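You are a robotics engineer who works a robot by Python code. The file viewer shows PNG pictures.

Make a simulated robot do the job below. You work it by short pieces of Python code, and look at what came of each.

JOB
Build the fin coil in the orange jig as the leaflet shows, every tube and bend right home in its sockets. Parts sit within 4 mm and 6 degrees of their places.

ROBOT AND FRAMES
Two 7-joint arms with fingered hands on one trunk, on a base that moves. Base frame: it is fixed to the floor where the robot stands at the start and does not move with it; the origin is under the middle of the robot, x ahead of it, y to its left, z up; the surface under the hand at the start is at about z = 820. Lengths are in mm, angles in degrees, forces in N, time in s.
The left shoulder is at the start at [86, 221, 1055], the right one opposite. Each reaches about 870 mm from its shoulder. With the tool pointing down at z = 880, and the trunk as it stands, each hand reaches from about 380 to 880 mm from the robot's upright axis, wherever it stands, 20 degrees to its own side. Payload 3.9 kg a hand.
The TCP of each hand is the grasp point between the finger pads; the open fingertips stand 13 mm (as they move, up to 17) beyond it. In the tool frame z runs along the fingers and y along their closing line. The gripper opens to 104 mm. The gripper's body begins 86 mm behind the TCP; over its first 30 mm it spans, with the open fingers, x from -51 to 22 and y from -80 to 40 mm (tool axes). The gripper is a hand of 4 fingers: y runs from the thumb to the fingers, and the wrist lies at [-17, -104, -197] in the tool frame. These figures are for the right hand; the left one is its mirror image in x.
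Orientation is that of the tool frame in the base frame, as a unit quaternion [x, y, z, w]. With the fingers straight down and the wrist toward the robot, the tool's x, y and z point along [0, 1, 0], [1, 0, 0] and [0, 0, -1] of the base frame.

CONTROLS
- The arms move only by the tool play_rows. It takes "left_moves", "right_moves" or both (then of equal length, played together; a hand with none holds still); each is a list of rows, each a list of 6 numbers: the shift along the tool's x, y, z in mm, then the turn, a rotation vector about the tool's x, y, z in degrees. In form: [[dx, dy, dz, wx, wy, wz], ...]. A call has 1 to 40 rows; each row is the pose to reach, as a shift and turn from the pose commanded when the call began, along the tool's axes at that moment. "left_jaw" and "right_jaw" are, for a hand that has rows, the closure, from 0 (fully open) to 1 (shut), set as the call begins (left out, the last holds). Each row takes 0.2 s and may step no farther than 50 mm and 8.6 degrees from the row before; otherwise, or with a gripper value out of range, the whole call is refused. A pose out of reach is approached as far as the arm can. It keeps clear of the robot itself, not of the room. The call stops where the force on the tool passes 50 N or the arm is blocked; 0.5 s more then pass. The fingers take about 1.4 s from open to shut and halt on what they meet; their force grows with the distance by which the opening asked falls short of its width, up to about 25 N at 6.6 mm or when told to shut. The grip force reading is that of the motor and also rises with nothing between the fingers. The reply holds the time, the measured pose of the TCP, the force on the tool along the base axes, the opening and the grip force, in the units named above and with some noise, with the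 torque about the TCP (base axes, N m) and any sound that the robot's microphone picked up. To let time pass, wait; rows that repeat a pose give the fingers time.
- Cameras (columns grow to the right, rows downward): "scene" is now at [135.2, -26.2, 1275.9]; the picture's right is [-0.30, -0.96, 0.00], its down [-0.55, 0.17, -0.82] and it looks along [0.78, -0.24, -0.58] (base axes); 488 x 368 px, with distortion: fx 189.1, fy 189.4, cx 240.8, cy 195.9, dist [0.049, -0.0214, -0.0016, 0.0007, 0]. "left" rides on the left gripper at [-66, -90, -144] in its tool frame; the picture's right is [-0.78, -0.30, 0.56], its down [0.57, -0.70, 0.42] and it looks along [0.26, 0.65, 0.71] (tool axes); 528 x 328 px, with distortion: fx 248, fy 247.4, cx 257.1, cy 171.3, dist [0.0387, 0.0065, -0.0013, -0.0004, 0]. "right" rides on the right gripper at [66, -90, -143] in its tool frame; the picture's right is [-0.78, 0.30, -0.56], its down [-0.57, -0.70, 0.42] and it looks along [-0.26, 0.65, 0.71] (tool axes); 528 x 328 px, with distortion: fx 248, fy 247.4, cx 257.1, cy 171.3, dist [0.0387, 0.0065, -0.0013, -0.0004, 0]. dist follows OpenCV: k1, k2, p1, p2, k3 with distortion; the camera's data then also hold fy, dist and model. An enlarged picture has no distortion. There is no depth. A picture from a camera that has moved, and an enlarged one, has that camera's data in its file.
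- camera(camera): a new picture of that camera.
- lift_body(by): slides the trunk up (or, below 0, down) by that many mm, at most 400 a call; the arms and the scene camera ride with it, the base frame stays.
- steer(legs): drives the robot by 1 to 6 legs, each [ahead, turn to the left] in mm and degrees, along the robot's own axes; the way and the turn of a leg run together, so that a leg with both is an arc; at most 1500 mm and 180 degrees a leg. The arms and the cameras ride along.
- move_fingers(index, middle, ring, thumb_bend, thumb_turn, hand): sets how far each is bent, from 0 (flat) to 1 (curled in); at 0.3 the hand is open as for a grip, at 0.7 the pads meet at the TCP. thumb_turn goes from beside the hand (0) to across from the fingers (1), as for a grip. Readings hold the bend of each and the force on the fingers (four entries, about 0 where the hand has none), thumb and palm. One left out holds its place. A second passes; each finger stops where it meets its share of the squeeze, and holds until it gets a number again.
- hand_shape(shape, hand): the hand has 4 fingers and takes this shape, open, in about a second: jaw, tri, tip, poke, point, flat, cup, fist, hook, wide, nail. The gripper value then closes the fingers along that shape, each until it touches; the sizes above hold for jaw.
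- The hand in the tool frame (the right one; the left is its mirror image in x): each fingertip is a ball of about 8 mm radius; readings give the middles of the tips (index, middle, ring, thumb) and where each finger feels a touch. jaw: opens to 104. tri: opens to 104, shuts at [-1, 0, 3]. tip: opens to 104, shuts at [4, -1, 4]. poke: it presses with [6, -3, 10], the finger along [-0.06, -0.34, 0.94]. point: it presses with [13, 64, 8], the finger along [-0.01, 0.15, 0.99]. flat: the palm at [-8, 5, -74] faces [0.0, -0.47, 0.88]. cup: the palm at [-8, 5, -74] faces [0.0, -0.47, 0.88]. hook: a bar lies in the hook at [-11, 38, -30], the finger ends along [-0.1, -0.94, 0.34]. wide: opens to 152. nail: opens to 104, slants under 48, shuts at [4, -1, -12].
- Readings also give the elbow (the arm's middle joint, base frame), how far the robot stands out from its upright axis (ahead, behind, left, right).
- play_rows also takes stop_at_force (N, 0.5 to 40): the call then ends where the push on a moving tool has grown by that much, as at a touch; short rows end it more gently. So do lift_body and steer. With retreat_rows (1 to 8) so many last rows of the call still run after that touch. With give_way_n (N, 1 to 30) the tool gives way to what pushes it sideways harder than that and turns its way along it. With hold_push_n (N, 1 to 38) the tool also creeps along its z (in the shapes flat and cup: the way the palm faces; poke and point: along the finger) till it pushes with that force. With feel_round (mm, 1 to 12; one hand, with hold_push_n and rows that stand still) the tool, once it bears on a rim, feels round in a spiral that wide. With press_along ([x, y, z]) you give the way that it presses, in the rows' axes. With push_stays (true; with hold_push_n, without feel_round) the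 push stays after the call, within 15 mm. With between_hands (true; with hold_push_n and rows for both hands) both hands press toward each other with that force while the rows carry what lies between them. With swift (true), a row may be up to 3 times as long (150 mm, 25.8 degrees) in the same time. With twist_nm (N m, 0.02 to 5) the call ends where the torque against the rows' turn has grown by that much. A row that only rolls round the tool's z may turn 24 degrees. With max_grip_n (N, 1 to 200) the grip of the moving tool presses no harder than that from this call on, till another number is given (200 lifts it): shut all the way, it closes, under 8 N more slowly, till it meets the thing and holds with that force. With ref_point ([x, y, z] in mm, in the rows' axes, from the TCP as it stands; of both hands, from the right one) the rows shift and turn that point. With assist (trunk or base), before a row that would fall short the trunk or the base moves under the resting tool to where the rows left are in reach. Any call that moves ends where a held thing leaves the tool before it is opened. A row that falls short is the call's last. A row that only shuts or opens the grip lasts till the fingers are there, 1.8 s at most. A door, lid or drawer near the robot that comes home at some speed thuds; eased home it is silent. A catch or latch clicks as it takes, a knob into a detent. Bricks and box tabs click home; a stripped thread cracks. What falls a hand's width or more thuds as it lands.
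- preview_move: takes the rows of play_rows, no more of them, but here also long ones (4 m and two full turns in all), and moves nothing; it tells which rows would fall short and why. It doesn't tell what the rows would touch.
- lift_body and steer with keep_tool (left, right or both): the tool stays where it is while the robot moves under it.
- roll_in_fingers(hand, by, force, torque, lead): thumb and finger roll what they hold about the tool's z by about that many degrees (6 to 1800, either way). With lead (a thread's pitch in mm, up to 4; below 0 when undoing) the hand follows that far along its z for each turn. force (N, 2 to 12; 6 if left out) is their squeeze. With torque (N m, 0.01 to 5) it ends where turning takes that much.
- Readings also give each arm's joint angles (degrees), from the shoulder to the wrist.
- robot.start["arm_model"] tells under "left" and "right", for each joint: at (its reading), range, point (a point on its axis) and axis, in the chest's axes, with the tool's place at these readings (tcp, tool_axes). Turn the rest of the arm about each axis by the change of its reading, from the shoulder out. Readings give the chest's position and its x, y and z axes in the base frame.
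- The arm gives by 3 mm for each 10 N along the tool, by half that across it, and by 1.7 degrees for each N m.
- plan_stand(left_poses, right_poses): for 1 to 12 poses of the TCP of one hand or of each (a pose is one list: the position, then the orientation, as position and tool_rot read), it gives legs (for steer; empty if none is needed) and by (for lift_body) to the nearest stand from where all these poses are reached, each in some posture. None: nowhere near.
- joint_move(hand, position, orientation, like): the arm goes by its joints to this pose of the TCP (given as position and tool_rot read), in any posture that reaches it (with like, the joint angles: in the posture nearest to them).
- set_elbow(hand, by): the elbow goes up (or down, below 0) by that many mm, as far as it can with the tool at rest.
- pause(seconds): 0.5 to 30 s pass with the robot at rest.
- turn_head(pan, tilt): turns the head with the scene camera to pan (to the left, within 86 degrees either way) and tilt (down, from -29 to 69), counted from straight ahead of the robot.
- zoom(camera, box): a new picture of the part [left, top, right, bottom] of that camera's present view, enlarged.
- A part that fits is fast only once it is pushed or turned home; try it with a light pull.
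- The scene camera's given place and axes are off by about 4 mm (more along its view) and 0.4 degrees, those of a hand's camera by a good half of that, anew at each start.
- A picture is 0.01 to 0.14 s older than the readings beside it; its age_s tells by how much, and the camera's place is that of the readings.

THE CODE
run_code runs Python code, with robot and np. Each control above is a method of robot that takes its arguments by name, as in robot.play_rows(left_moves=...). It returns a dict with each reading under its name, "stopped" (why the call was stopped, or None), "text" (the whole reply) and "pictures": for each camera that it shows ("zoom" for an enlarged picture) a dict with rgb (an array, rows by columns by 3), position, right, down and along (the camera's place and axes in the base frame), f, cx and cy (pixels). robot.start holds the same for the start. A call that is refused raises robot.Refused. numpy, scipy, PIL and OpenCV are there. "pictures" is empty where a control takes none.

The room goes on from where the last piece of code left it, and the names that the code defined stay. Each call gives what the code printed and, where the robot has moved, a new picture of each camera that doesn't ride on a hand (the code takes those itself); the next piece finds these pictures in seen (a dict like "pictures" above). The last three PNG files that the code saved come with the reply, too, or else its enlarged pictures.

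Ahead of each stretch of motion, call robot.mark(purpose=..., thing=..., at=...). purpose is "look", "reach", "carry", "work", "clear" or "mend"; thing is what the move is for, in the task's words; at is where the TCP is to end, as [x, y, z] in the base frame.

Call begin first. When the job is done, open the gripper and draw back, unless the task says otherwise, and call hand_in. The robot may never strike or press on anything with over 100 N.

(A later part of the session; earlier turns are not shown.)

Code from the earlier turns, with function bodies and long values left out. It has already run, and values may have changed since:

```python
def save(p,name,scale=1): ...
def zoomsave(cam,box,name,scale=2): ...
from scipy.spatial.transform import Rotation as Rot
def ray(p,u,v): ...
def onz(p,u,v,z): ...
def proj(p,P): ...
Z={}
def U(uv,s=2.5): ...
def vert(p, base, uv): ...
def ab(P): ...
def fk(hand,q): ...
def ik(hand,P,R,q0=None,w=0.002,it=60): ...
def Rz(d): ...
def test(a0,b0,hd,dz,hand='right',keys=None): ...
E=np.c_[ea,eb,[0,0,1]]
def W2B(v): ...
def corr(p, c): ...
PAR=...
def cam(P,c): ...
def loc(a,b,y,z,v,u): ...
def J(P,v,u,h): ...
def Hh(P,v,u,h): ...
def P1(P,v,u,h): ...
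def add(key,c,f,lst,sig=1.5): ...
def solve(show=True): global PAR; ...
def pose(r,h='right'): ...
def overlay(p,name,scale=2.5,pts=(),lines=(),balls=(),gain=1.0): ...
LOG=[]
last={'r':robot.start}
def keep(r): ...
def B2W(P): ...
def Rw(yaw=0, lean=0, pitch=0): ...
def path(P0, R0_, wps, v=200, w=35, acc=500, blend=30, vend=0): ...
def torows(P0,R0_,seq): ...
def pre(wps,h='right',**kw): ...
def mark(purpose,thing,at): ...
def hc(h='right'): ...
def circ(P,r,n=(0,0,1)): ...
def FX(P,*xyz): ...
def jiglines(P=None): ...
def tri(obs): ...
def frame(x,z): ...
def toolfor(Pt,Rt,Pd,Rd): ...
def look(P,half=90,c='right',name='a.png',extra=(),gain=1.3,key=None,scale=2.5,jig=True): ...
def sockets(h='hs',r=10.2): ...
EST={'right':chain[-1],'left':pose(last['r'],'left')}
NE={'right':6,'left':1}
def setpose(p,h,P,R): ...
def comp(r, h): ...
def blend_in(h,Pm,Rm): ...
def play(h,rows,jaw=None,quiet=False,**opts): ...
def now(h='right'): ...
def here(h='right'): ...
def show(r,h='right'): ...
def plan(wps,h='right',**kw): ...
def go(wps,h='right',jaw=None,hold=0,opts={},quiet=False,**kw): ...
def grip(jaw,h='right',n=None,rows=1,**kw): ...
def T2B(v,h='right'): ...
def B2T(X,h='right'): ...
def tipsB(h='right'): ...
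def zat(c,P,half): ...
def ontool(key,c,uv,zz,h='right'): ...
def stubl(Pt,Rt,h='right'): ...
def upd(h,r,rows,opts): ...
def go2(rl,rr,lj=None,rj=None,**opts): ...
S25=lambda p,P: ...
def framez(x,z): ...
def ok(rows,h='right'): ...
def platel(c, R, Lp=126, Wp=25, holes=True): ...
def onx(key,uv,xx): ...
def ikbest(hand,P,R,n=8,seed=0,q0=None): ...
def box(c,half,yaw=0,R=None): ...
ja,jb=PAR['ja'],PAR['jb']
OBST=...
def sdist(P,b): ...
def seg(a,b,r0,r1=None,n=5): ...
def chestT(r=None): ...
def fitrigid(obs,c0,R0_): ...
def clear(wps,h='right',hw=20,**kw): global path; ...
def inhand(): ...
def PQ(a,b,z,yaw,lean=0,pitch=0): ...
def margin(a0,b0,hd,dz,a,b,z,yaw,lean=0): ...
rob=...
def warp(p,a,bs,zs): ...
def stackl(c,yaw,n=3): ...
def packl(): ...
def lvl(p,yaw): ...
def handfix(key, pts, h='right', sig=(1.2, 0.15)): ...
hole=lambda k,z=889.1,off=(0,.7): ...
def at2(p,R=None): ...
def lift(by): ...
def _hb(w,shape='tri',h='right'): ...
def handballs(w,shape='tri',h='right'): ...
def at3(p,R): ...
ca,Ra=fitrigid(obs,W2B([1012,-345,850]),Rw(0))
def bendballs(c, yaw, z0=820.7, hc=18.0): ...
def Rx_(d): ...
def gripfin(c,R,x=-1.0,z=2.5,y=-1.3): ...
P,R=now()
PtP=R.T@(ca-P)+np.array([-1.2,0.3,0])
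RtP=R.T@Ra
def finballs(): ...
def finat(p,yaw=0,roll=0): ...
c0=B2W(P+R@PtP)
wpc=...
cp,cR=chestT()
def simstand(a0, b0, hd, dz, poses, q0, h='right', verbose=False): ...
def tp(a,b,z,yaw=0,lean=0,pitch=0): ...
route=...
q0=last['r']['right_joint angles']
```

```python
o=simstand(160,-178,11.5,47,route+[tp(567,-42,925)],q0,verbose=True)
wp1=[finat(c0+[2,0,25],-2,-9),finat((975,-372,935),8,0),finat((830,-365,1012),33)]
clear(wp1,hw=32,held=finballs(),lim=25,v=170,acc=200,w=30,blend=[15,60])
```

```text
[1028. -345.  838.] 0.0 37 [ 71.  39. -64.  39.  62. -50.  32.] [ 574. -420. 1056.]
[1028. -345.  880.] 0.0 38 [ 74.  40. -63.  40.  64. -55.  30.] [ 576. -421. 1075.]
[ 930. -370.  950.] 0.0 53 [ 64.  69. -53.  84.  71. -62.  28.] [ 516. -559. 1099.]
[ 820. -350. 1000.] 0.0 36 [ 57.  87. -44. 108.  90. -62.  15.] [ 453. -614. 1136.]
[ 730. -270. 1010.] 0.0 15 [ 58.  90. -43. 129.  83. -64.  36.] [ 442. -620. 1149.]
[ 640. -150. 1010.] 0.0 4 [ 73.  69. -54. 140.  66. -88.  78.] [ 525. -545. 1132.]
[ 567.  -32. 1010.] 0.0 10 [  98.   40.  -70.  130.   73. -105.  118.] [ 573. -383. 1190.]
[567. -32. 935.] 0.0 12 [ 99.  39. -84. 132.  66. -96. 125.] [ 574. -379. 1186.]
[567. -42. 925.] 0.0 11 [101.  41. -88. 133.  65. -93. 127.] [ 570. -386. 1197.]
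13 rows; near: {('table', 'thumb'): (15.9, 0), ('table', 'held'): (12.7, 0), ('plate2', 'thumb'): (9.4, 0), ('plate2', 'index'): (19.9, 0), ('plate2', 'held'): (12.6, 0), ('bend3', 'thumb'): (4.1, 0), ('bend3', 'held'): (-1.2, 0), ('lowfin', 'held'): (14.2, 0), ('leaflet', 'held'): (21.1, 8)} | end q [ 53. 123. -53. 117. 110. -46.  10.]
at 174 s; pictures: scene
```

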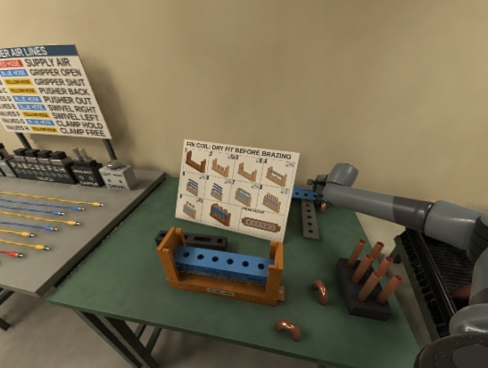

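```python
def held_ok(r,fmin=3.5):
    t=r['right_touch']; f=r['right_finger forces']
    return r['stopped'] is None and t is not None and all(t[i] is not None and 0.5<t[i][2]<6.3 for i in (0,1,3)) and f[4]>fmin
mark('carry','fin',wp1[-1][0])
r=go([finat(c0+[2,0,14],-2,-10)],v=30,acc=60,w=20)
if held_ok(r):
    wp1=[finat(c0+[1,-2,40],-2,-7),finat((975,-372,940),8,0),finat((830,-365,1012),33)]
    r=go(wp1,v=160,acc=170,w=28,blend=[15,60])
z=zat('right',T2B(PtP+[45,0,0]),130); Z['d21']=z
overlay(corr(z,cam(PAR,'right')),'b.png',2.5,gain=1.6,lines=platel(*inhand()))
z=zat('scene',W2B([1020,-350,840]),60); Z['d22']=z
overlay(corr(z,cam(PAR,'scene')),'a.png',2.5,gain=1.8)
```

```text
t 175.6 stop None | est [1007.75 -342.    863.97] meas [1007.58 -342.2   864.2 ] rot [-10.81  -0.02   1.84] | F [ 0.15 -0.17 -0.6 ] T [0.   0.02 0.01] | w 45.5 ff [2.7, 2.0, 0.0, 0.1, 4.9, 0.0]
   tips [[8.9, 29.0, 4.1], [-10.7, 29.2, 4.2], [-29.8, -5.2, -62.4], [0.2, -34.2, 3.1]] touch [[9.4, 23.2, 3.8], [-11.0, 22.6, 4.1], None, [-0.3, -27.3, 3.3]] q [46.0, 82.2, -59.5, 85.5, 45.1, -44.4, 67.4] elbow [ 561.75 -521.62 1086.1 ] chest z 1093.7
   >> stops so far: 1
t 178.7 stop None | est [ 825.7  -354.25 1014.21] meas [ 825.94 -353.52 1014.4 ] rot [ -0.66   0.28 -33.06] | F [ 0.96  0.27 -1.3 ] T [-0.01 -0.    0.  ] | w 45.5 ff [2.6, 2.2, 0.0, 0.0, 4.8, 0.0]
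   tips [[8.9, 29.0, 4.1], [-10.7, 29.2, 4.2], [-29.8, -5.2, -62.4], [0.2, -34.2, 3.1]] touch [[8.9, 23.3, 2.4], [-10.9, 22.9, 4.2], None, [-0.2, -26.7, 3.4]] q [54.6, 122.2, -53.8, 116.9, 108.9, -46.3, 10.2] elbow [ 432.84 -581.45 1230.6 ] chest z 1093.8
   >> stops so far: 1
at 179 s; pictures: scene, b.png, a.png
```

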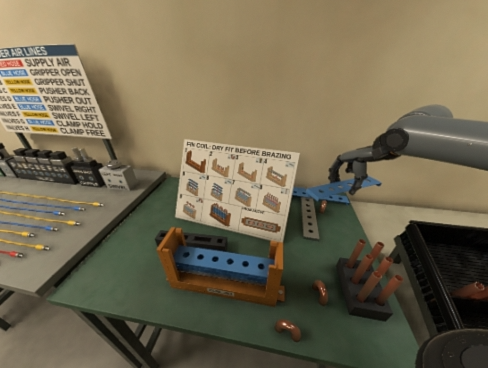

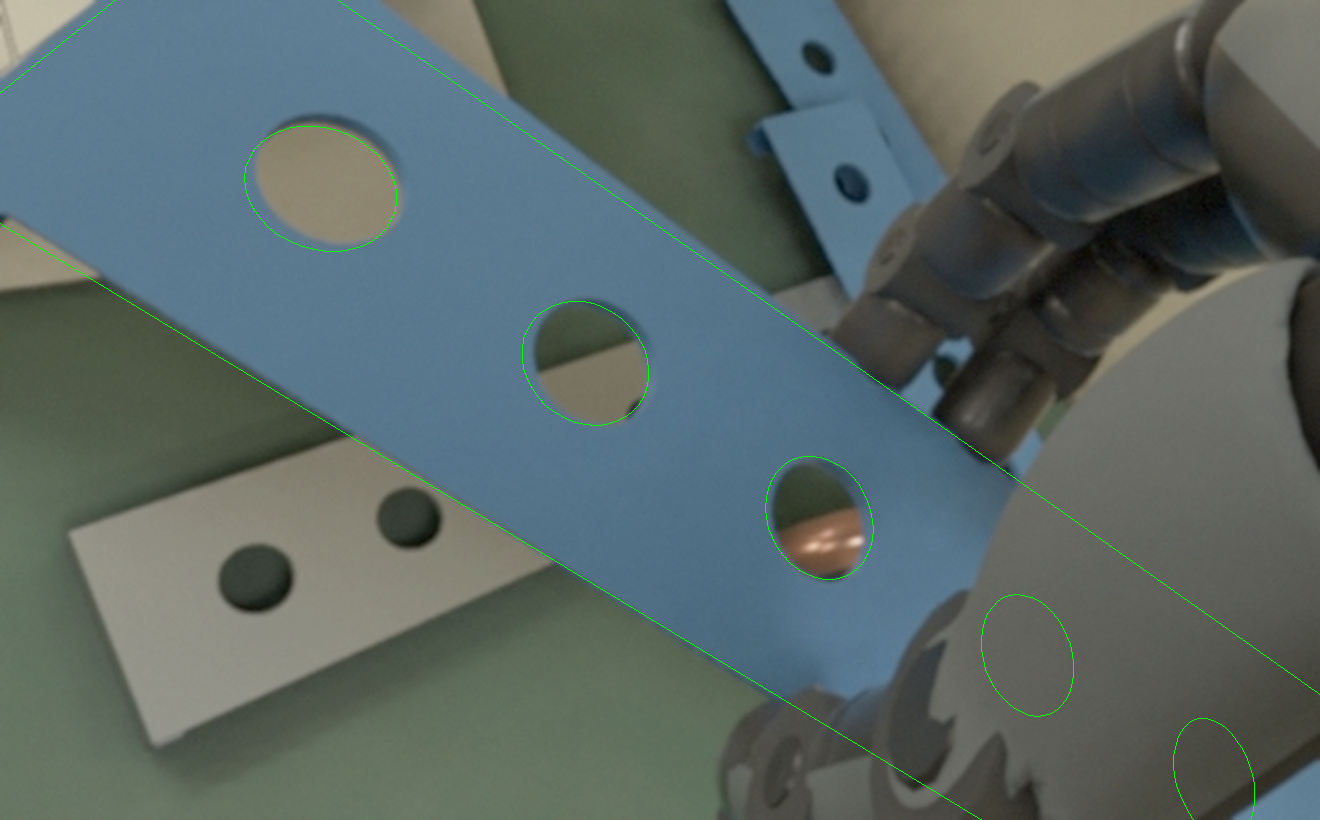

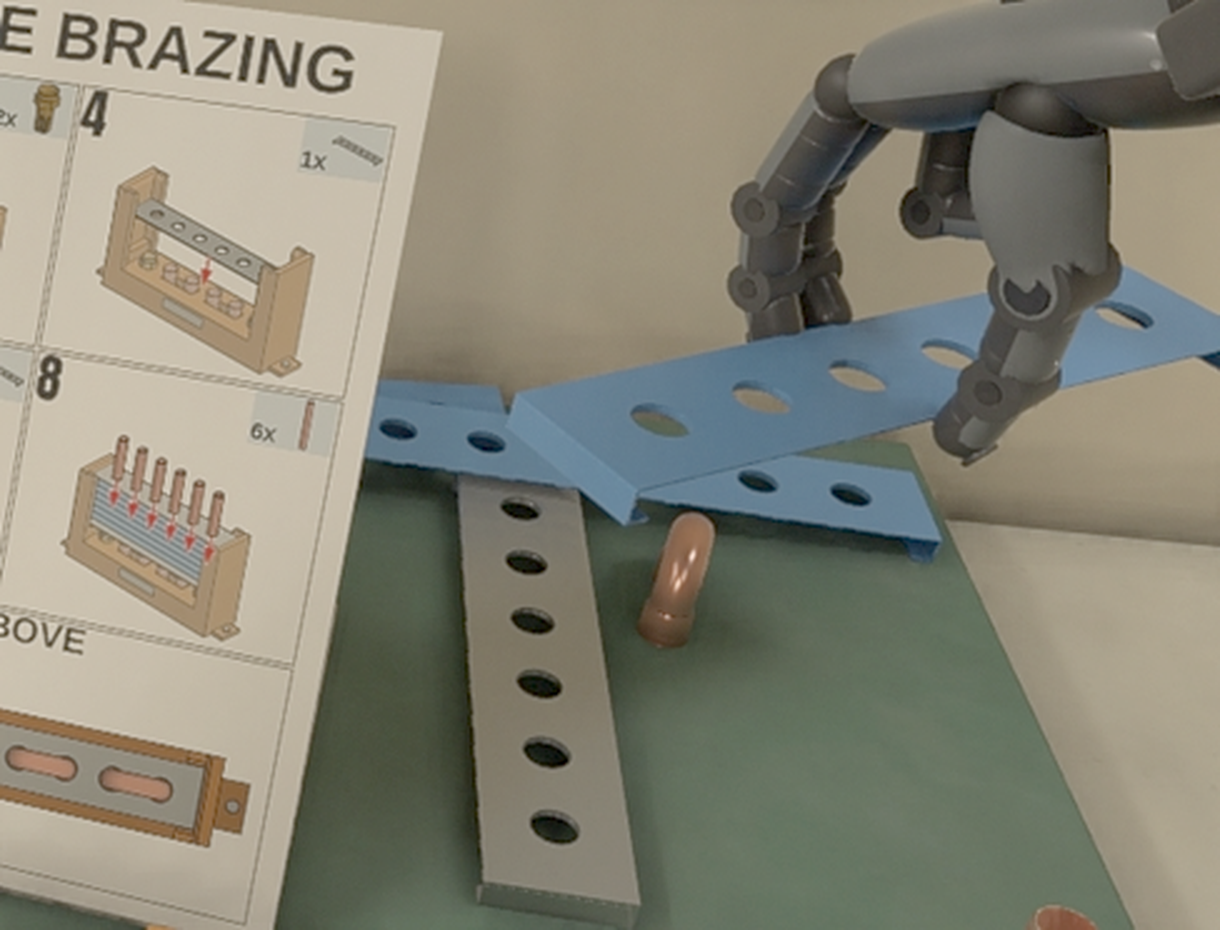

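```python
obs=[('d21','right',(330,180),(95,0,0)),('d21','right',(594,361),(57,0,0)),('d21','right',(822,518),(19,0,0)),
('d22','scene',(660,419),(95,0,0)),('d22','scene',(762,396),(57,0,0)),('d22','scene',(857,375),(19,0,0)),('d22','scene',(1125,315),(-95,0,0)),('d22','scene',(516,394),(126,25,0)),('d22','scene',(637,490),(126,-25,0)),('d22','scene',(1125,266),(-126,25,0))]
cf,Rf=fitrigid(obs,*inhand()); P,R=now()
print(R.T@(cf-P),Rot.from_matrix(R.T@Rf).as_rotvec(degrees=True))
cf2=cf.copy(); PtP=R.T@(cf-P); RtP=R.T@Rf
overlay(corr(Z['d21'],cam(PAR,'right')),'b.png',2.5,gain=1.6,lines=platel(*inhand()))
overlay(corr(Z['d22'],cam(PAR,'scene')),'a.png',2.5,gain=1.8,lines=platel(*inhand()))
```

```text
rms px 2.4976216003451603
[-11.33  -2.21   1.7 ] [-0.07  2.97 -0.31]
at 179 s; pictures: b.png, a.png
```

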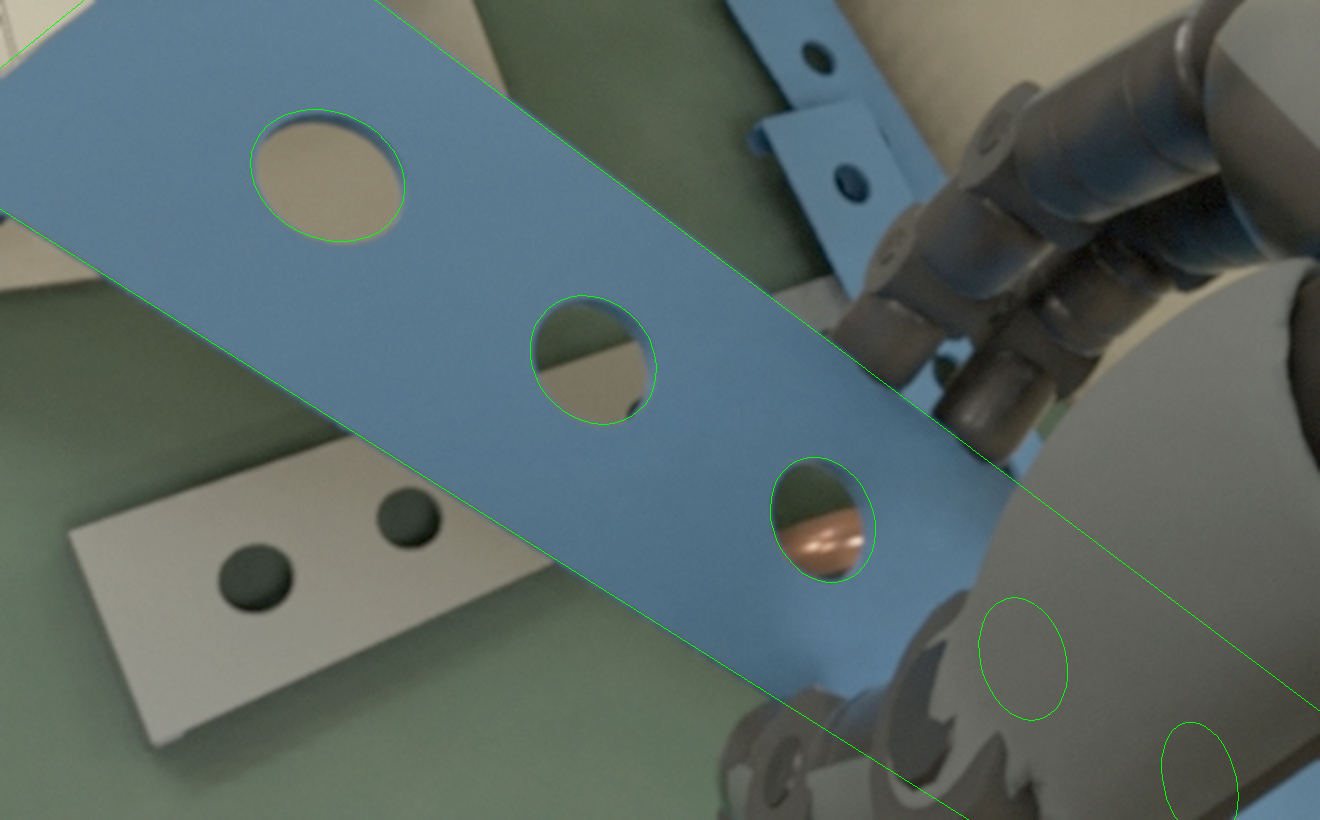

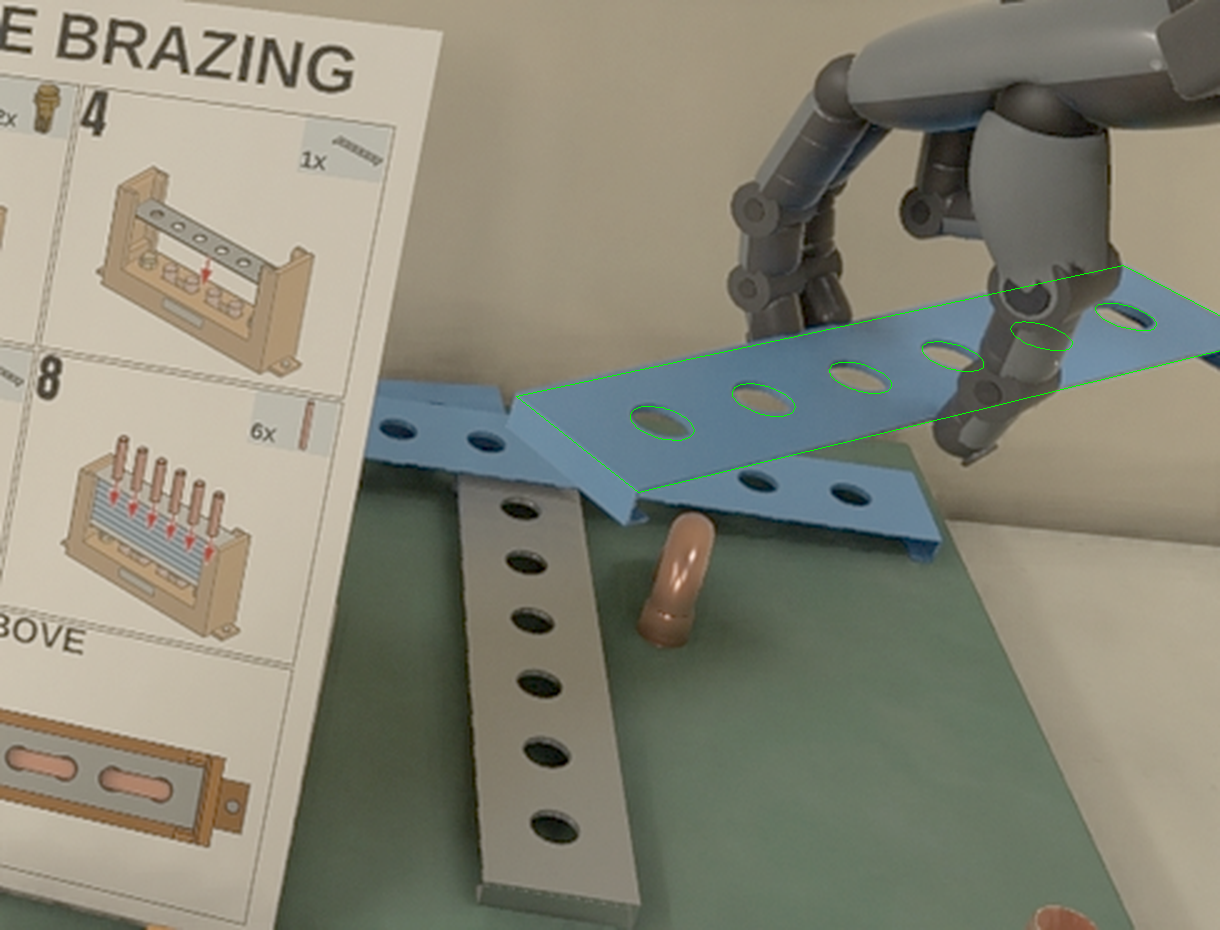

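```python
mark('carry','fin',finat((ja,jb,997))[0])
c0_,R0c=chestT(); r=keep(robot.steer(legs=[[0,-15.5]],keep_tool='right')); c1_,R1c=chestT(); D=R1c@R0c.T
P,R=EST['left']; EST['left']=(c1_+D@(P-c0_),Rot.from_matrix(D@R).as_matrix()); NE['left']=1; blend_in('left',*pose(r,'left'))
NE['right']=0; EST['right']=pose(r,'right'); blend_in('right',*pose(r,'right')); show(r); print(B2W(c1_),rob())
wp2=[finat((740,-275,1016),35),finat((640,-160,1016),22),finat((ja,jb,1012),0),finat((ja,jb,998),0)]
good=clear(wp2,hw=32,held=finballs(),lim=25,v=160,acc=170,w=28,blend=[60,60,12])
```

```text
t 181.8 stop None | est [ 824.93 -356.19 1014.  ] meas [ 824.93 -356.19 1014.  ] rot [ -0.56   0.16 -32.58] | F [0.48 0.14 0.2 ] T [-0.04 -0.    0.  ] | w 45.5 ff [2.7, 2.1, 0.0, 0.0, 4.8, 0.0]
   tips [[8.9, 29.0, 4.1], [-10.7, 29.2, 4.2], [-29.8, -5.2, -62.4], [0.2, -34.2, 3.1]] touch [[9.4, 22.8, 3.1], [-10.4, 22.9, 4.7], None, [-0.7, -26.4, 2.5]] q [61.7, 88.8, -47.8, 108.2, 90.3, -60.9, 17.1] elbow [ 453.37 -616.29 1151.6 ] chest z 1093.8
   >> stops so far: 1
[ 159.93 -178.08 1093.8 ] (array([ 105.5, -214.9,    0. ]), -3.9)
19 rows; near: {('wallR', 'held'): (8.8, 18), ('rail11', 'held'): (9.0, 18), ('rail1-1', 'held'): (9.0, 18), ('wallL', 'held'): (8.8, 18), ('rail-11', 'held'): (9.0, 18), ('rail-1-1', 'held'): (9.0, 18)} | end q [  92.   35.  -67.  127.   68. -113.  115.]
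at 182 s; pictures: scene
```

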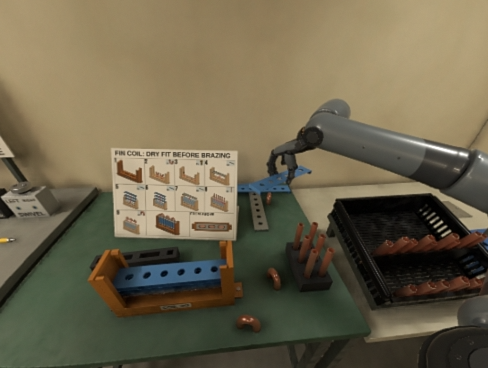

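```python
r=go(wp2,v=160,acc=170,w=28,blend=[60,60,12])
z=zat('right',W2B([ja,jb+90,985]),85); Z['d23']=z
overlay(corr(z,cam(PAR,'right')),'b.png',2.5,gain=1.6,lines=platel(*inhand())+jiglines())
z=zat('scene',W2B([ja,jb,980]),160); Z['d24']=z
overlay(corr(z,cam(PAR,'scene')),'a.png',2.5,gain=1.6,lines=platel(*inhand())+jiglines())
```

```text
t 185.9 stop None | est [569.26 -30.23 998.81] meas [568.26 -30.32 999.3 ] rot [-0.11 -3.13  0.06] | F [ 0.04 -0.51  0.  ] T [-0.03 -0.03 -0.02] | w 44.4 ff [2.4, 2.4, 0.0, 0.1, 4.7, 0.0]
   tips [[8.9, 29.0, 4.1], [-10.7, 29.2, 4.2], [-30.6, -5.4, -63.4], [-0.7, -32.8, 3.1]] touch [[9.1, 23.6, 3.5], [-10.5, 23.2, 3.5], None, [-1.5, -27.3, 2.9]] q [108.0, 40.5, -79.3, 128.0, 78.1, -98.4, 119.4] elbow [ 556.96 -372.74 1234.4 ] chest z 1095.7
   >> stops so far: 1
at 186 s; pictures: scene, b.png, a.png
```

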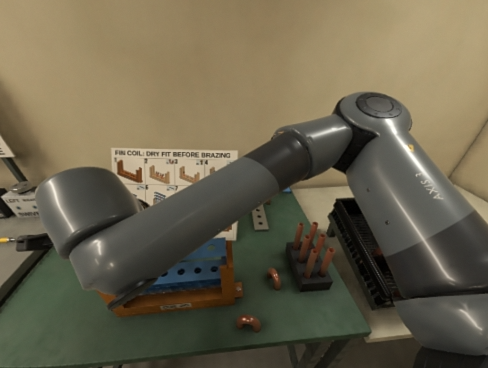

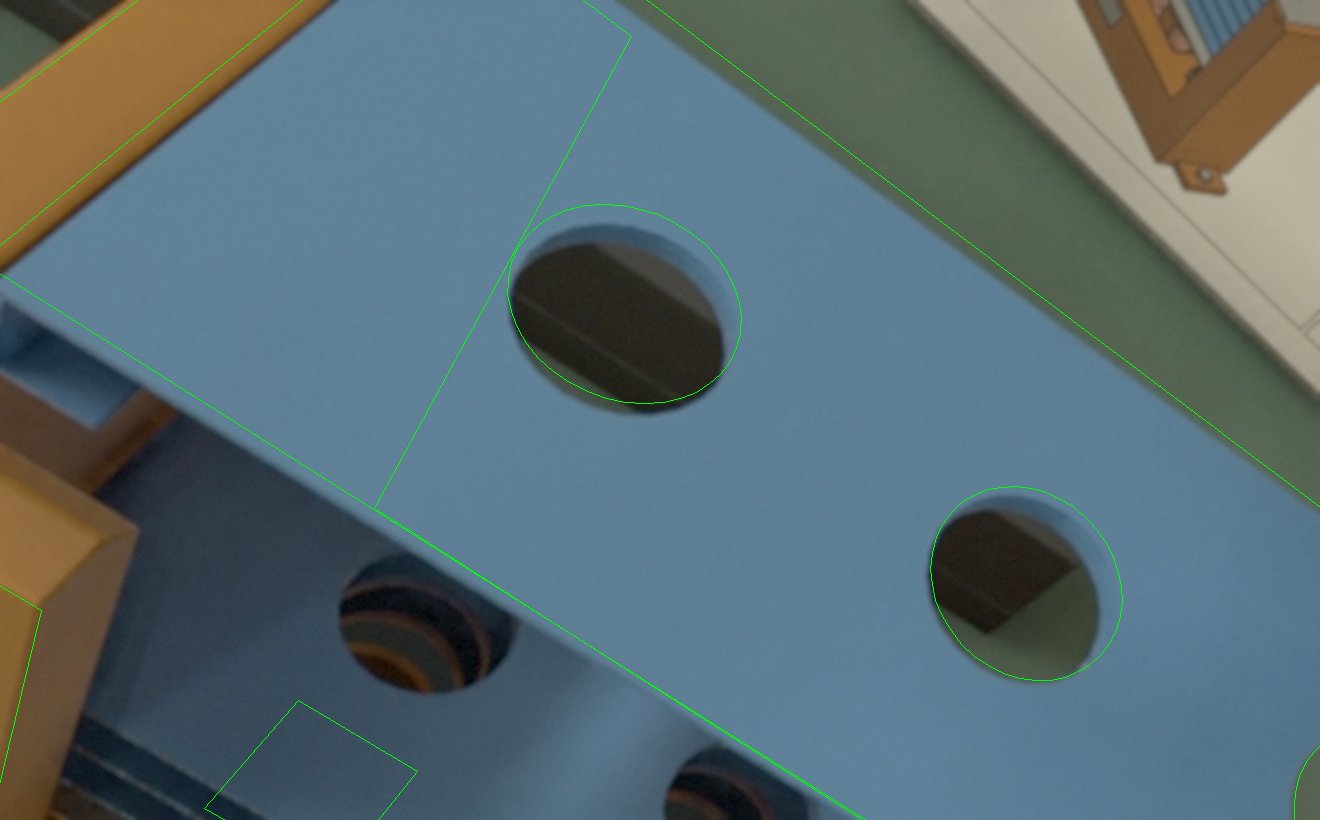

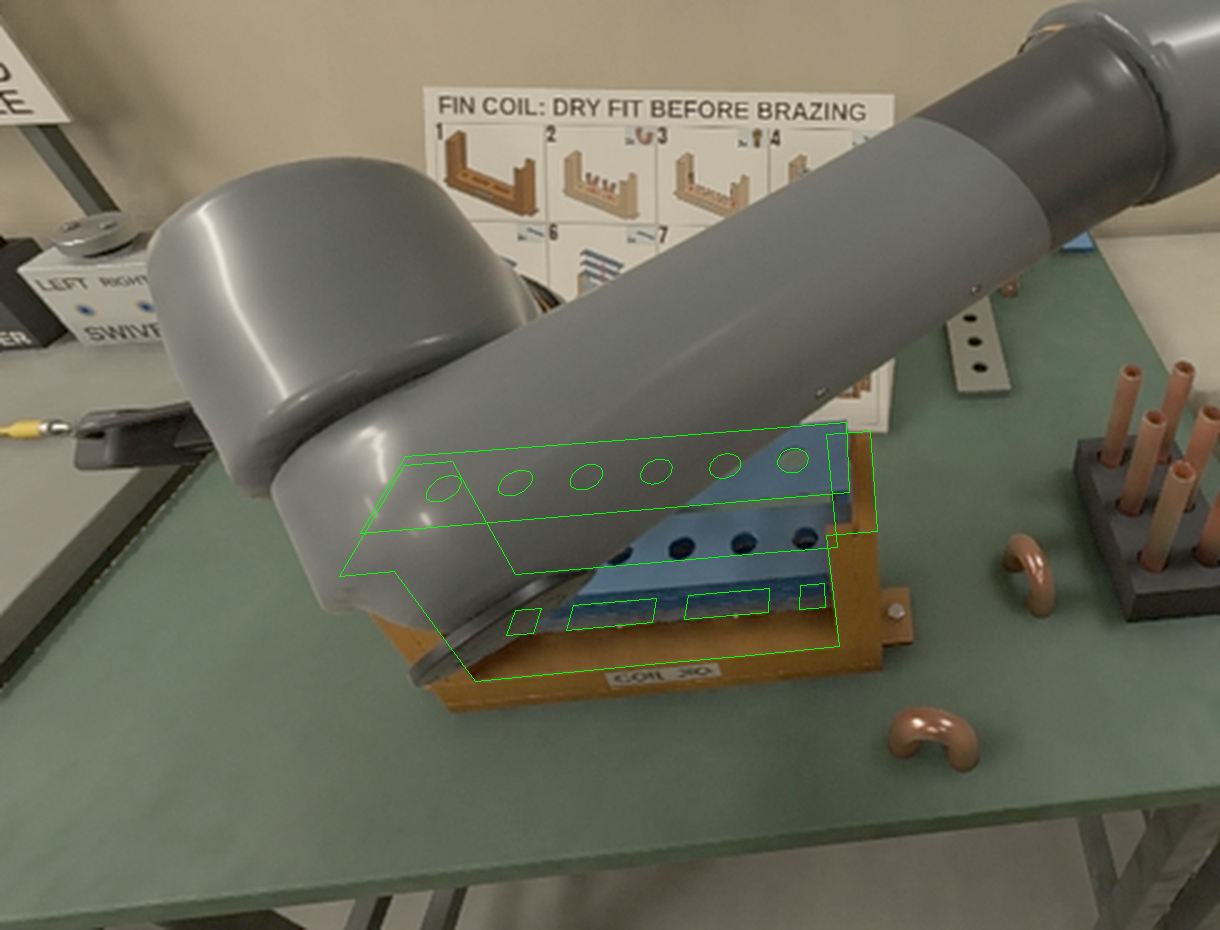

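```python
z=zat('scene',W2B([ja,jb-100,975]),40); Z['d25']=z
def railtop():
    L=[]
    for su in (-1,1):
        L.append([J(PAR,v,su*u,156.2) for v,u in ((-26.4,112.3),(-26.4,126.5),(26.4,126.5),(26.4,112.3))])
    return L
overlay(corr(z,cam(PAR,'scene')),'a.png',2.5,gain=1.6,lines=platel(*inhand())+railtop()+platel(W2B([ja,jb,923.8]),Rw(PAR['jy'])))
z=zat('right',W2B([ja,jb+70,985]),130); Z['d26']=z
overlay(corr(z,cam(PAR,'right')),'b.png',2.5,gain=1.6,lines=platel(*inhand())+railtop()+platel(W2B([ja,jb,923.8]),Rw(PAR['jy'])))
print(PAR['jy'],B2W(J(PAR,0,0,0)))
```

```text
-0.035312381387353695 [566.8  -42.13 821.57]
at 186 s; pictures: a.png, b.png
```

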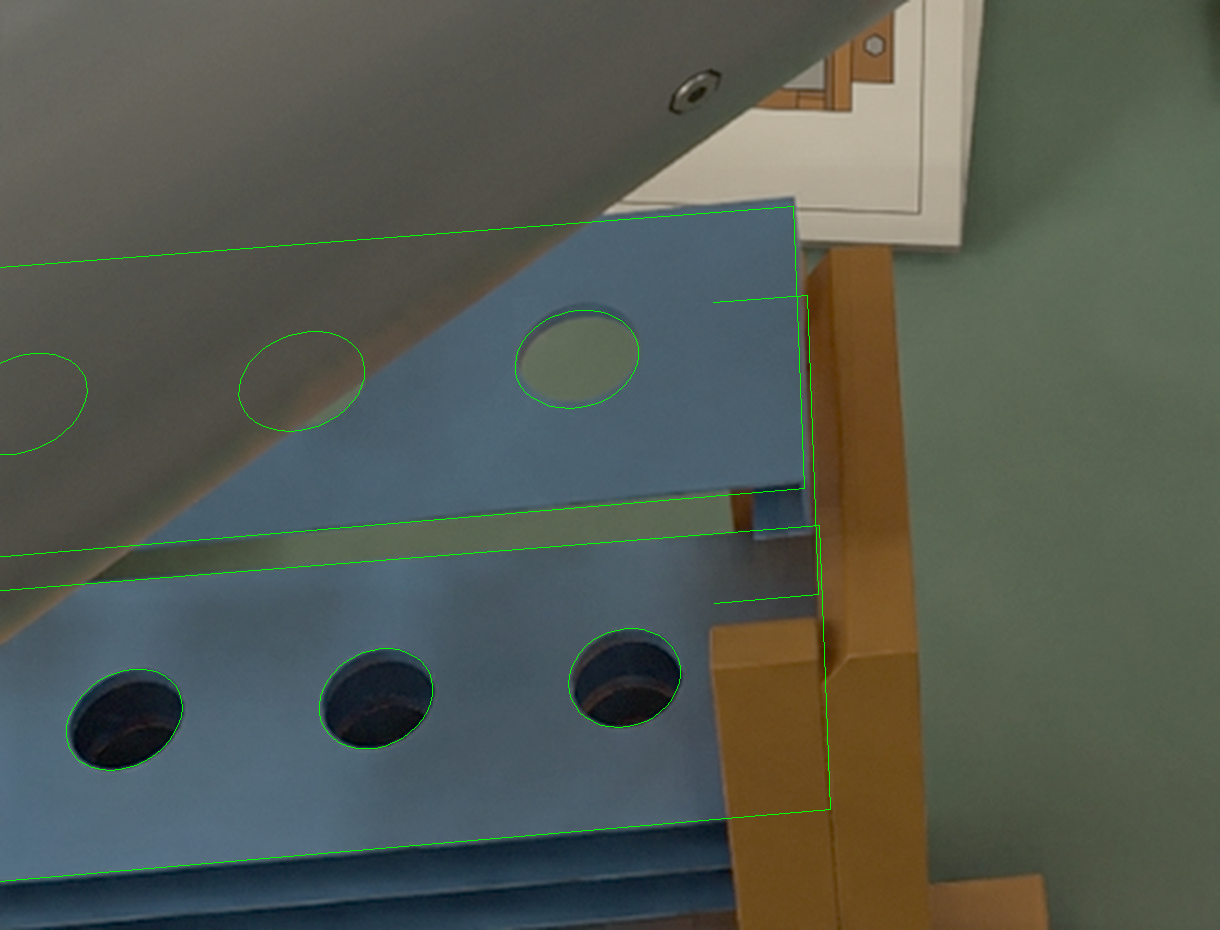

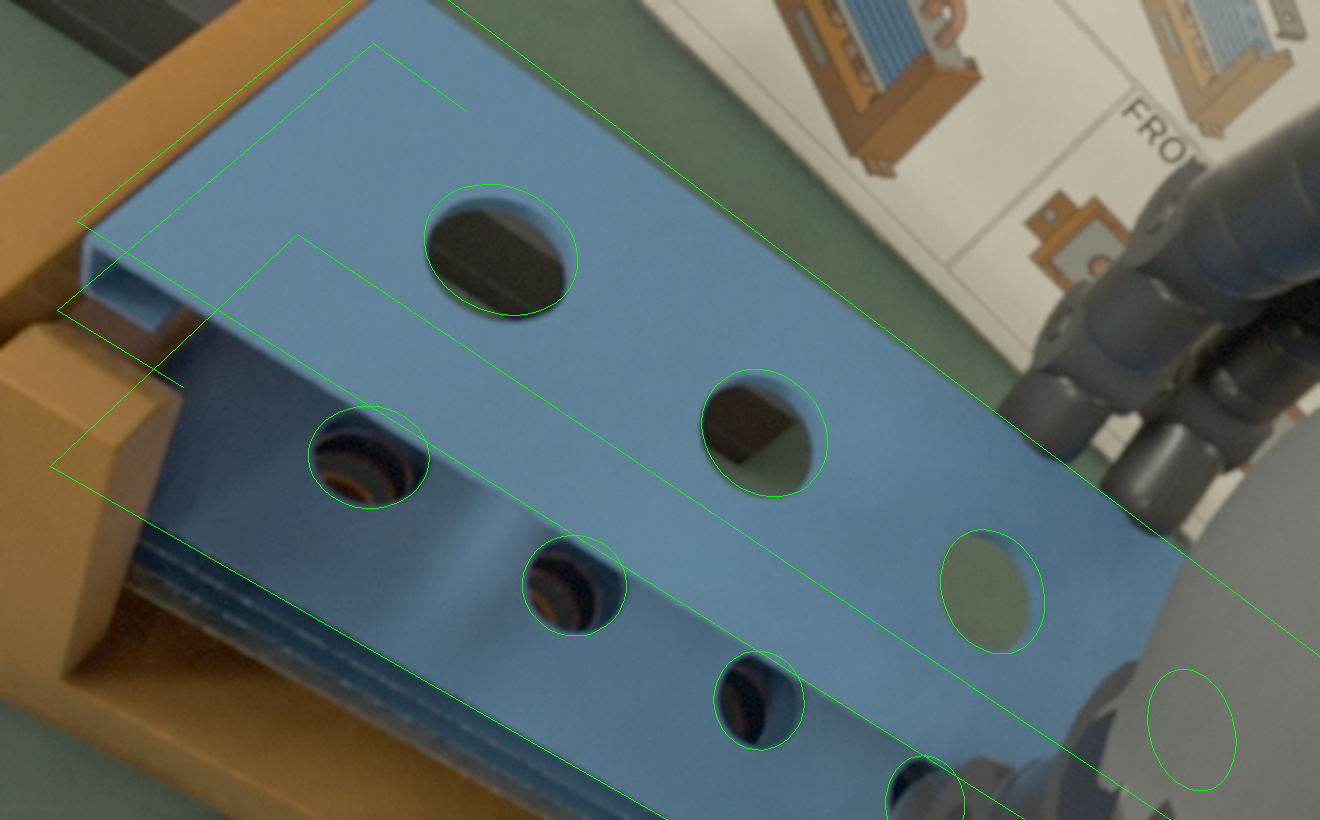

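```python
obs=[('d26','right',(501,258),(95,0,0)),('d26','right',(762,435),(57,0,0)),('d26','right',(988,592),(19,0,0)),('d26','right',(84,237),(126,-25,0)),('d26','right',(154,333),(114,-25,11.57)),
('d25','scene',(578,355),(-95,0,0)),('d25','scene',(794,197),(-126,25,0)),('d25','scene',(804,481),(-126,-25,0))]
cf,Rf=fitrigid(obs[:4]+obs[5:],*inhand()); P,R=now()
print(B2W(cf),Rot.from_matrix(Rw(0).T@Rf).as_rotvec(degrees=True)); print(R.T@(cf-P),Rot.from_matrix(R.T@Rf).as_rotvec(degrees=True))
PtP=R.T@(cf-P); RtP=R.T@Rf
wp3=[finat((ja,jb,992)),finat((ja,jb,970)),finat((ja,jb,934))]
clear(wp3,hw=32,held=None,lim=10,v=40,acc=100,w=10,blend=3)
```

```text
rms px 0.7424347825342592
[567.61 -41.82 996.31] [-0.66 -1.49 -0.04]
[-11.44  -1.64   3.12] [-0.55  1.64 -0.09]
11 rows; near: {('coil', 'thumb'): (3.4, 10), ('coil', 'index'): (3.9, 10), ('coil', 'middle'): (4.3, 10)} | end q [103.  39. -86. 130.  69. -94. 125.]
at 186 s; pictures: scene
```

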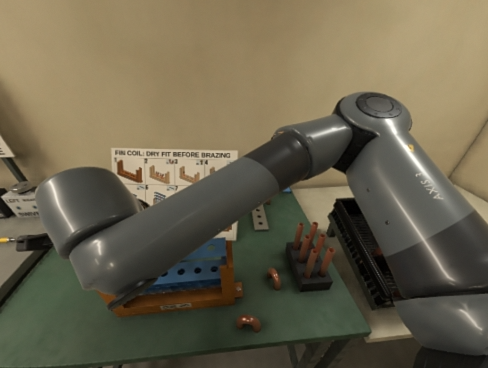

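```python
wp3=[finat((ja,jb+0.2,992)),finat((ja,jb+0.2,970)),finat((ja,jb+0.2,934.2))]
mark('carry','fin',wp3[-1][0])
r=go(wp3,v=40,acc=100,w=10,blend=3,opts=dict(stop_at_force=2.5))
print(B2W(inhand()[0]))
z=zat('right',W2B([ja,jb+70,935]),130); Z['d27']=z
overlay(corr(z,cam(PAR,'right')),'b.png',2.5,gain=1.6,lines=platel(W2B([ja,jb,935.4]),Rw(PAR['jy'])))
z=zat('scene',W2B([ja,jb-80,935]),60); Z['d28']=z
overlay(corr(z,cam(PAR,'scene')),'a.png',2.5,gain=1.6,lines=platel(W2B([ja,jb,935.4]),Rw(PAR['jy'])))
```

```text
t 189.0 stop None | est [568.44 -30.13 937.06] meas [567.73 -29.95 936.8 ] rot [ 0.61 -1.65  0.24] | F [ 0.02 -0.82  0.4 ] T [-0.01  0.03  0.  ] | w 44.9 ff [2.5, 2.7, 0.0, 0.0, 4.9, 0.0]
   tips [[8.9, 29.0, 4.1], [-10.7, 29.2, 4.2], [-30.6, -5.4, -63.4], [0.0, -32.5, 3.4]] touch [[8.9, 22.6, 2.1], [-10.9, 22.6, 2.8], None, [-0.1, -27.1, 3.1]] q [102.4, 38.5, -85.6, 129.8, 69.4, -94.9, 124.5] elbow [ 571.21 -370.59 1202.  ] chest z 1095.7
   >> stops so far: 1
[566.71 -41.65 934.29]
at 189 s; pictures: scene, b.png, a.png
```

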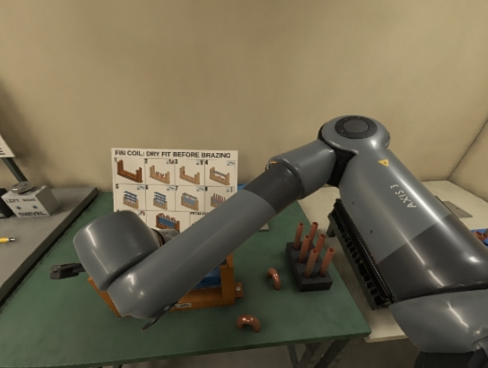

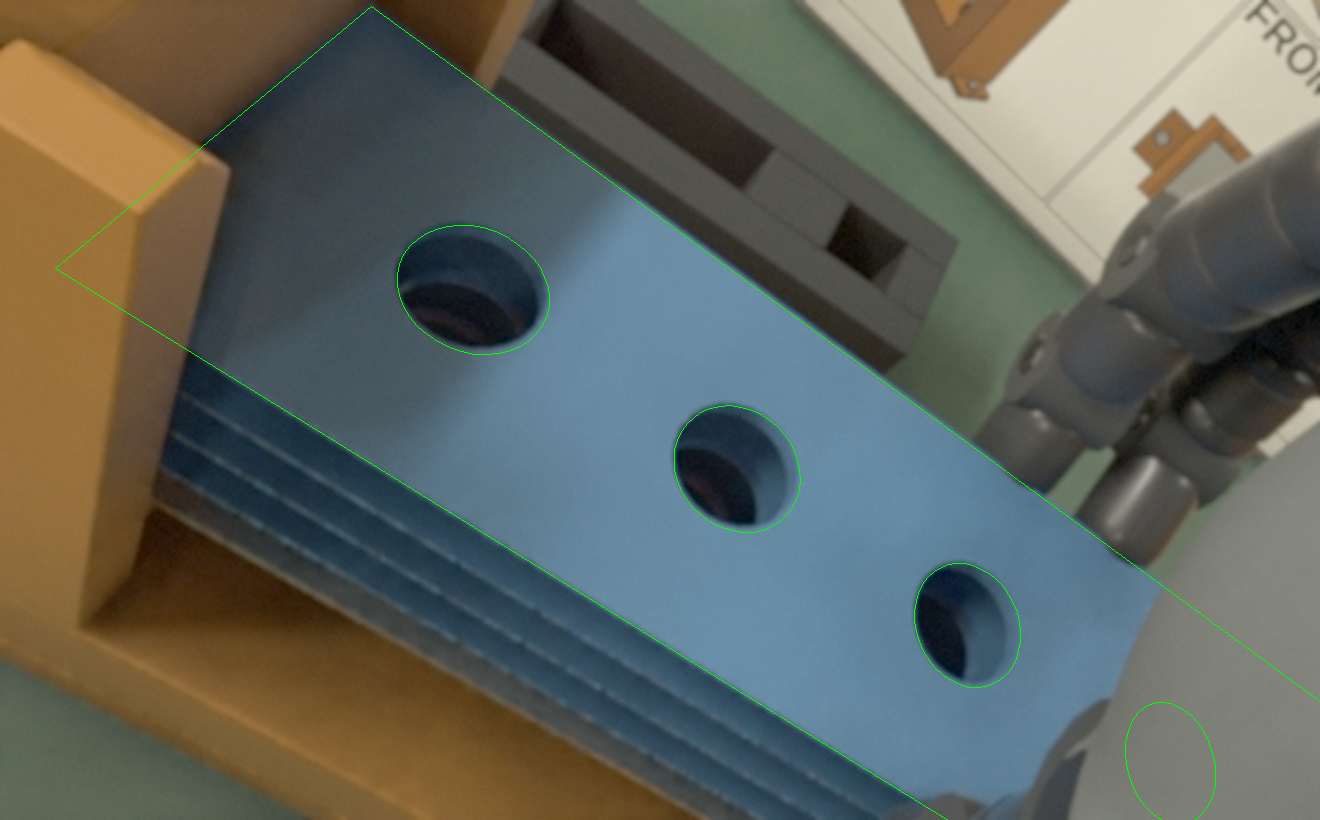

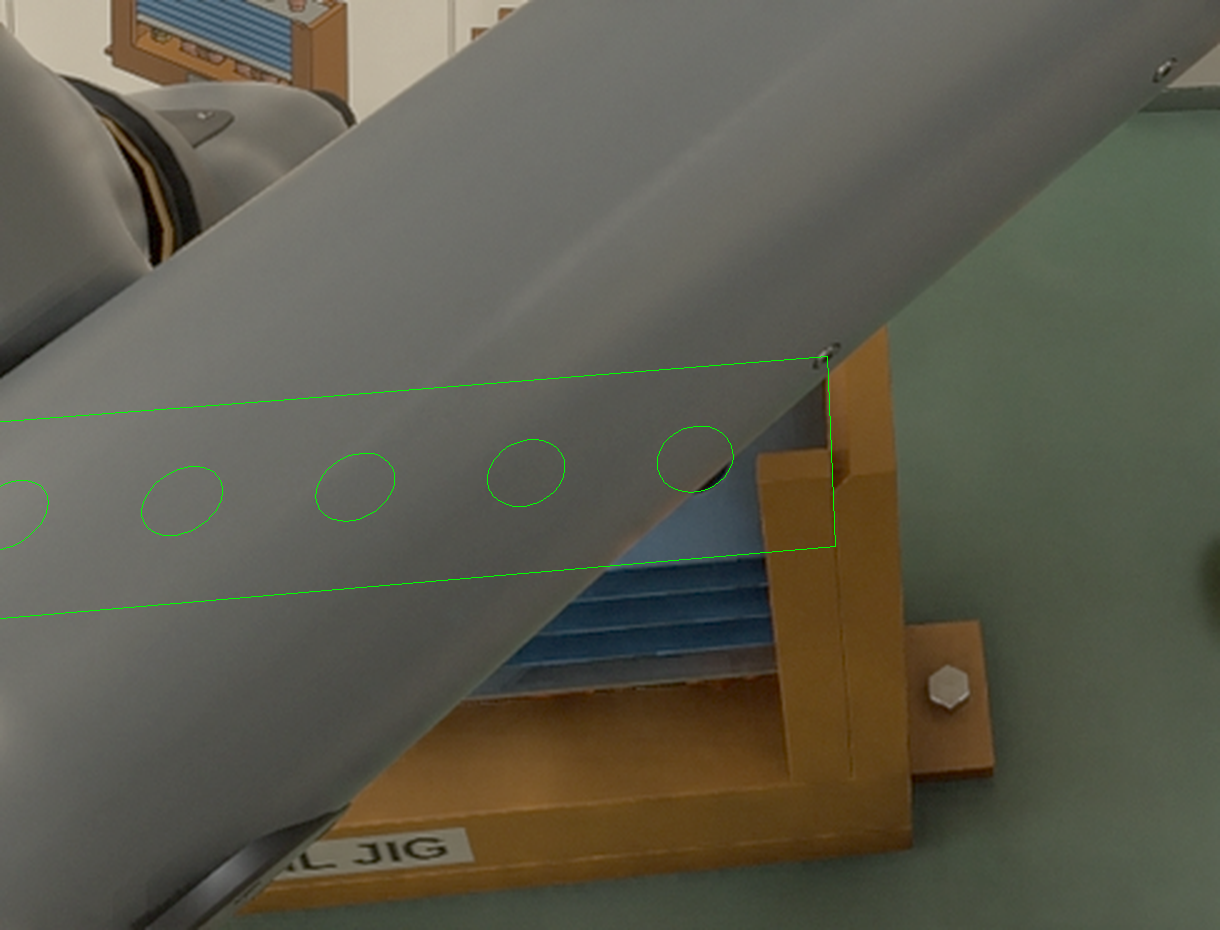

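```python
obs=[('d22','scene',(398,429),(95,0,0)),('d22','scene',(486,441),(57,0,0)),('d22','scene',(757,481),(-57,0,0)),('d22','scene',(851,494),(-95,0,0)),('d22','scene',(910,470),(-126,25,0)),('d22','scene',(941,540),(-126,-25,0)),
('d21','right',(851,183),(95,0,0)),('d21','right',(762,119),(126,-25,0)),('d21','right',(861,97),(126,25,0))]
cb,Rb=fitrigid(obs,W2B([1027,-351,838]),Rw(0))
print(B2W(cb),Rot.from_matrix(Rw(0).T@Rb).as_rotvec(degrees=True))
for x in (-126,126):
    for y in (-25,25): print(x,y,B2W(cb+Rb@np.array([x,y,0])).round(1))
OBST['coil']=(np.array([ja,jb,906.]),np.array([25,126,29.6]),np.eye(3))
tg,Rg=gripfin(cb-[0,0,0.5],Rb,x=-3,y=-2,z=2.3); print(tg)
p0=here()
wpb=[(p0+[0,0,68],Rw(0)),tp(640,-150,1020,22),tp(760,-285,1005,30),tp(930,-345,935,10),(tg+[0,0,42],Rg)]
clear(wpb,hw=39,lim=20,v=230,acc=400,w=38,blend=[25,60,80,60])
```

```text
rms px 1.1578463017282496
[1028.76 -348.46  838.25] [0.1  2.76 0.3 ]
-126 -25 [1003.1 -474.2  832.2]
-126 25 [1053.1 -474.4  832.1]
126 -25 [1004.4 -222.5  844.4]
126 25 [1054.4 -222.7  844.3]
[1030.74 -345.58  840.22]
18 rows; near: {('coil', 'thumb'): (5.8, 0), ('coil', 'index'): (8.3, 0), ('coil', 'middle'): (8.4, 0), ('wall', 'middle'): (8.3, 17), ('bend3', 'thumb'): (15.9, 17), ('wall', 'index'): (19.1, 17)} | end q [ 80.  45. -83.  43.  81. -47.  34.]
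at 189 s; pictures: scene
```

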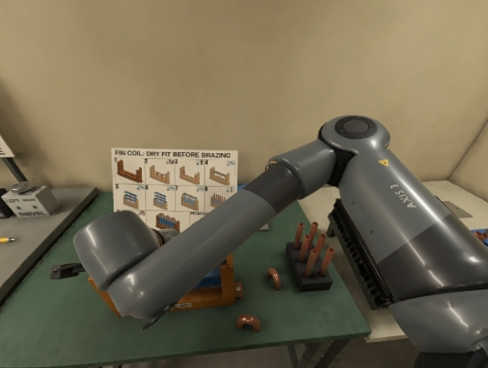

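```python
mark('clear','fin',p0+[0,0,68])
r=grip(0.40)
mark('reach','next fin',tg)
r=go(wpb,v=230,acc=400,w=38,blend=[25,60,80,60])
z=zat('right',cb+Rb[:,0]*55,130); Z['d29']=z
overlay(corr(z,cam(PAR,'right')),'b.png',2.5,gain=1.8,lines=platel(cb,Rb))
z=zat('scene',cb,50); Z['d30']=z
overlay(corr(z,cam(PAR,'scene')),'a.png',2.5,gain=1.8,lines=platel(cb,Rb))
z=zat('scene',W2B([ja,jb,920]),120); Z['d31']=z
overlay(corr(z,cam(PAR,'scene')),'c.png',2.5,gain=1.6,lines=platel(W2B([ja,jb,935.4]),Rw(PAR['jy'])))
```

```text
t 190.3 stop None | est [568.4  -29.96 937.12] meas [567.71 -29.85 936.9 ] rot [ 0.64 -1.65  0.34] | F [ 0.03 -0.3  -0.21] T [-0.01 -0.02 -0.03] | w 63.0 ff [0.1, 0.0, 0.0, 0.1, 0.0, 0.0]
   tips [[10.1, 39.7, 4.0], [-11.2, 38.7, 3.8], [-29.8, -6.5, -55.0], [0.2, -40.3, 3.1]] touch None q [102.4, 38.5, -85.6, 129.8, 69.4, -94.9, 124.6] elbow [ 571.21 -370.59 1202.  ] chest z 1095.6
   >> stops so far: 1
t 194.4 stop None | est [1030.74 -345.85  881.72] meas [1029.77 -346.43  881.7 ] rot [-0.64  2.85  0.23] | F [-1.03  0.33  0.1 ] T [-0.03 -0.02  0.02] | w 63.6 ff [0.0, 0.1, 0.0, 0.0, 0.0, 0.1]
   tips [[10.1, 39.7, 4.0], [-11.2, 38.7, 3.8], [-29.8, -7.5, -53.9], [0.2, -40.3, 3.1]] touch None q [80.6, 44.6, -82.8, 42.1, 82.2, -47.1, 33.2] elbow [ 575.81 -431.11 1102.9 ] chest z 1094.4
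   >> stops so far: 1
at 194 s; pictures: scene, b.png, a.png, c.png
```

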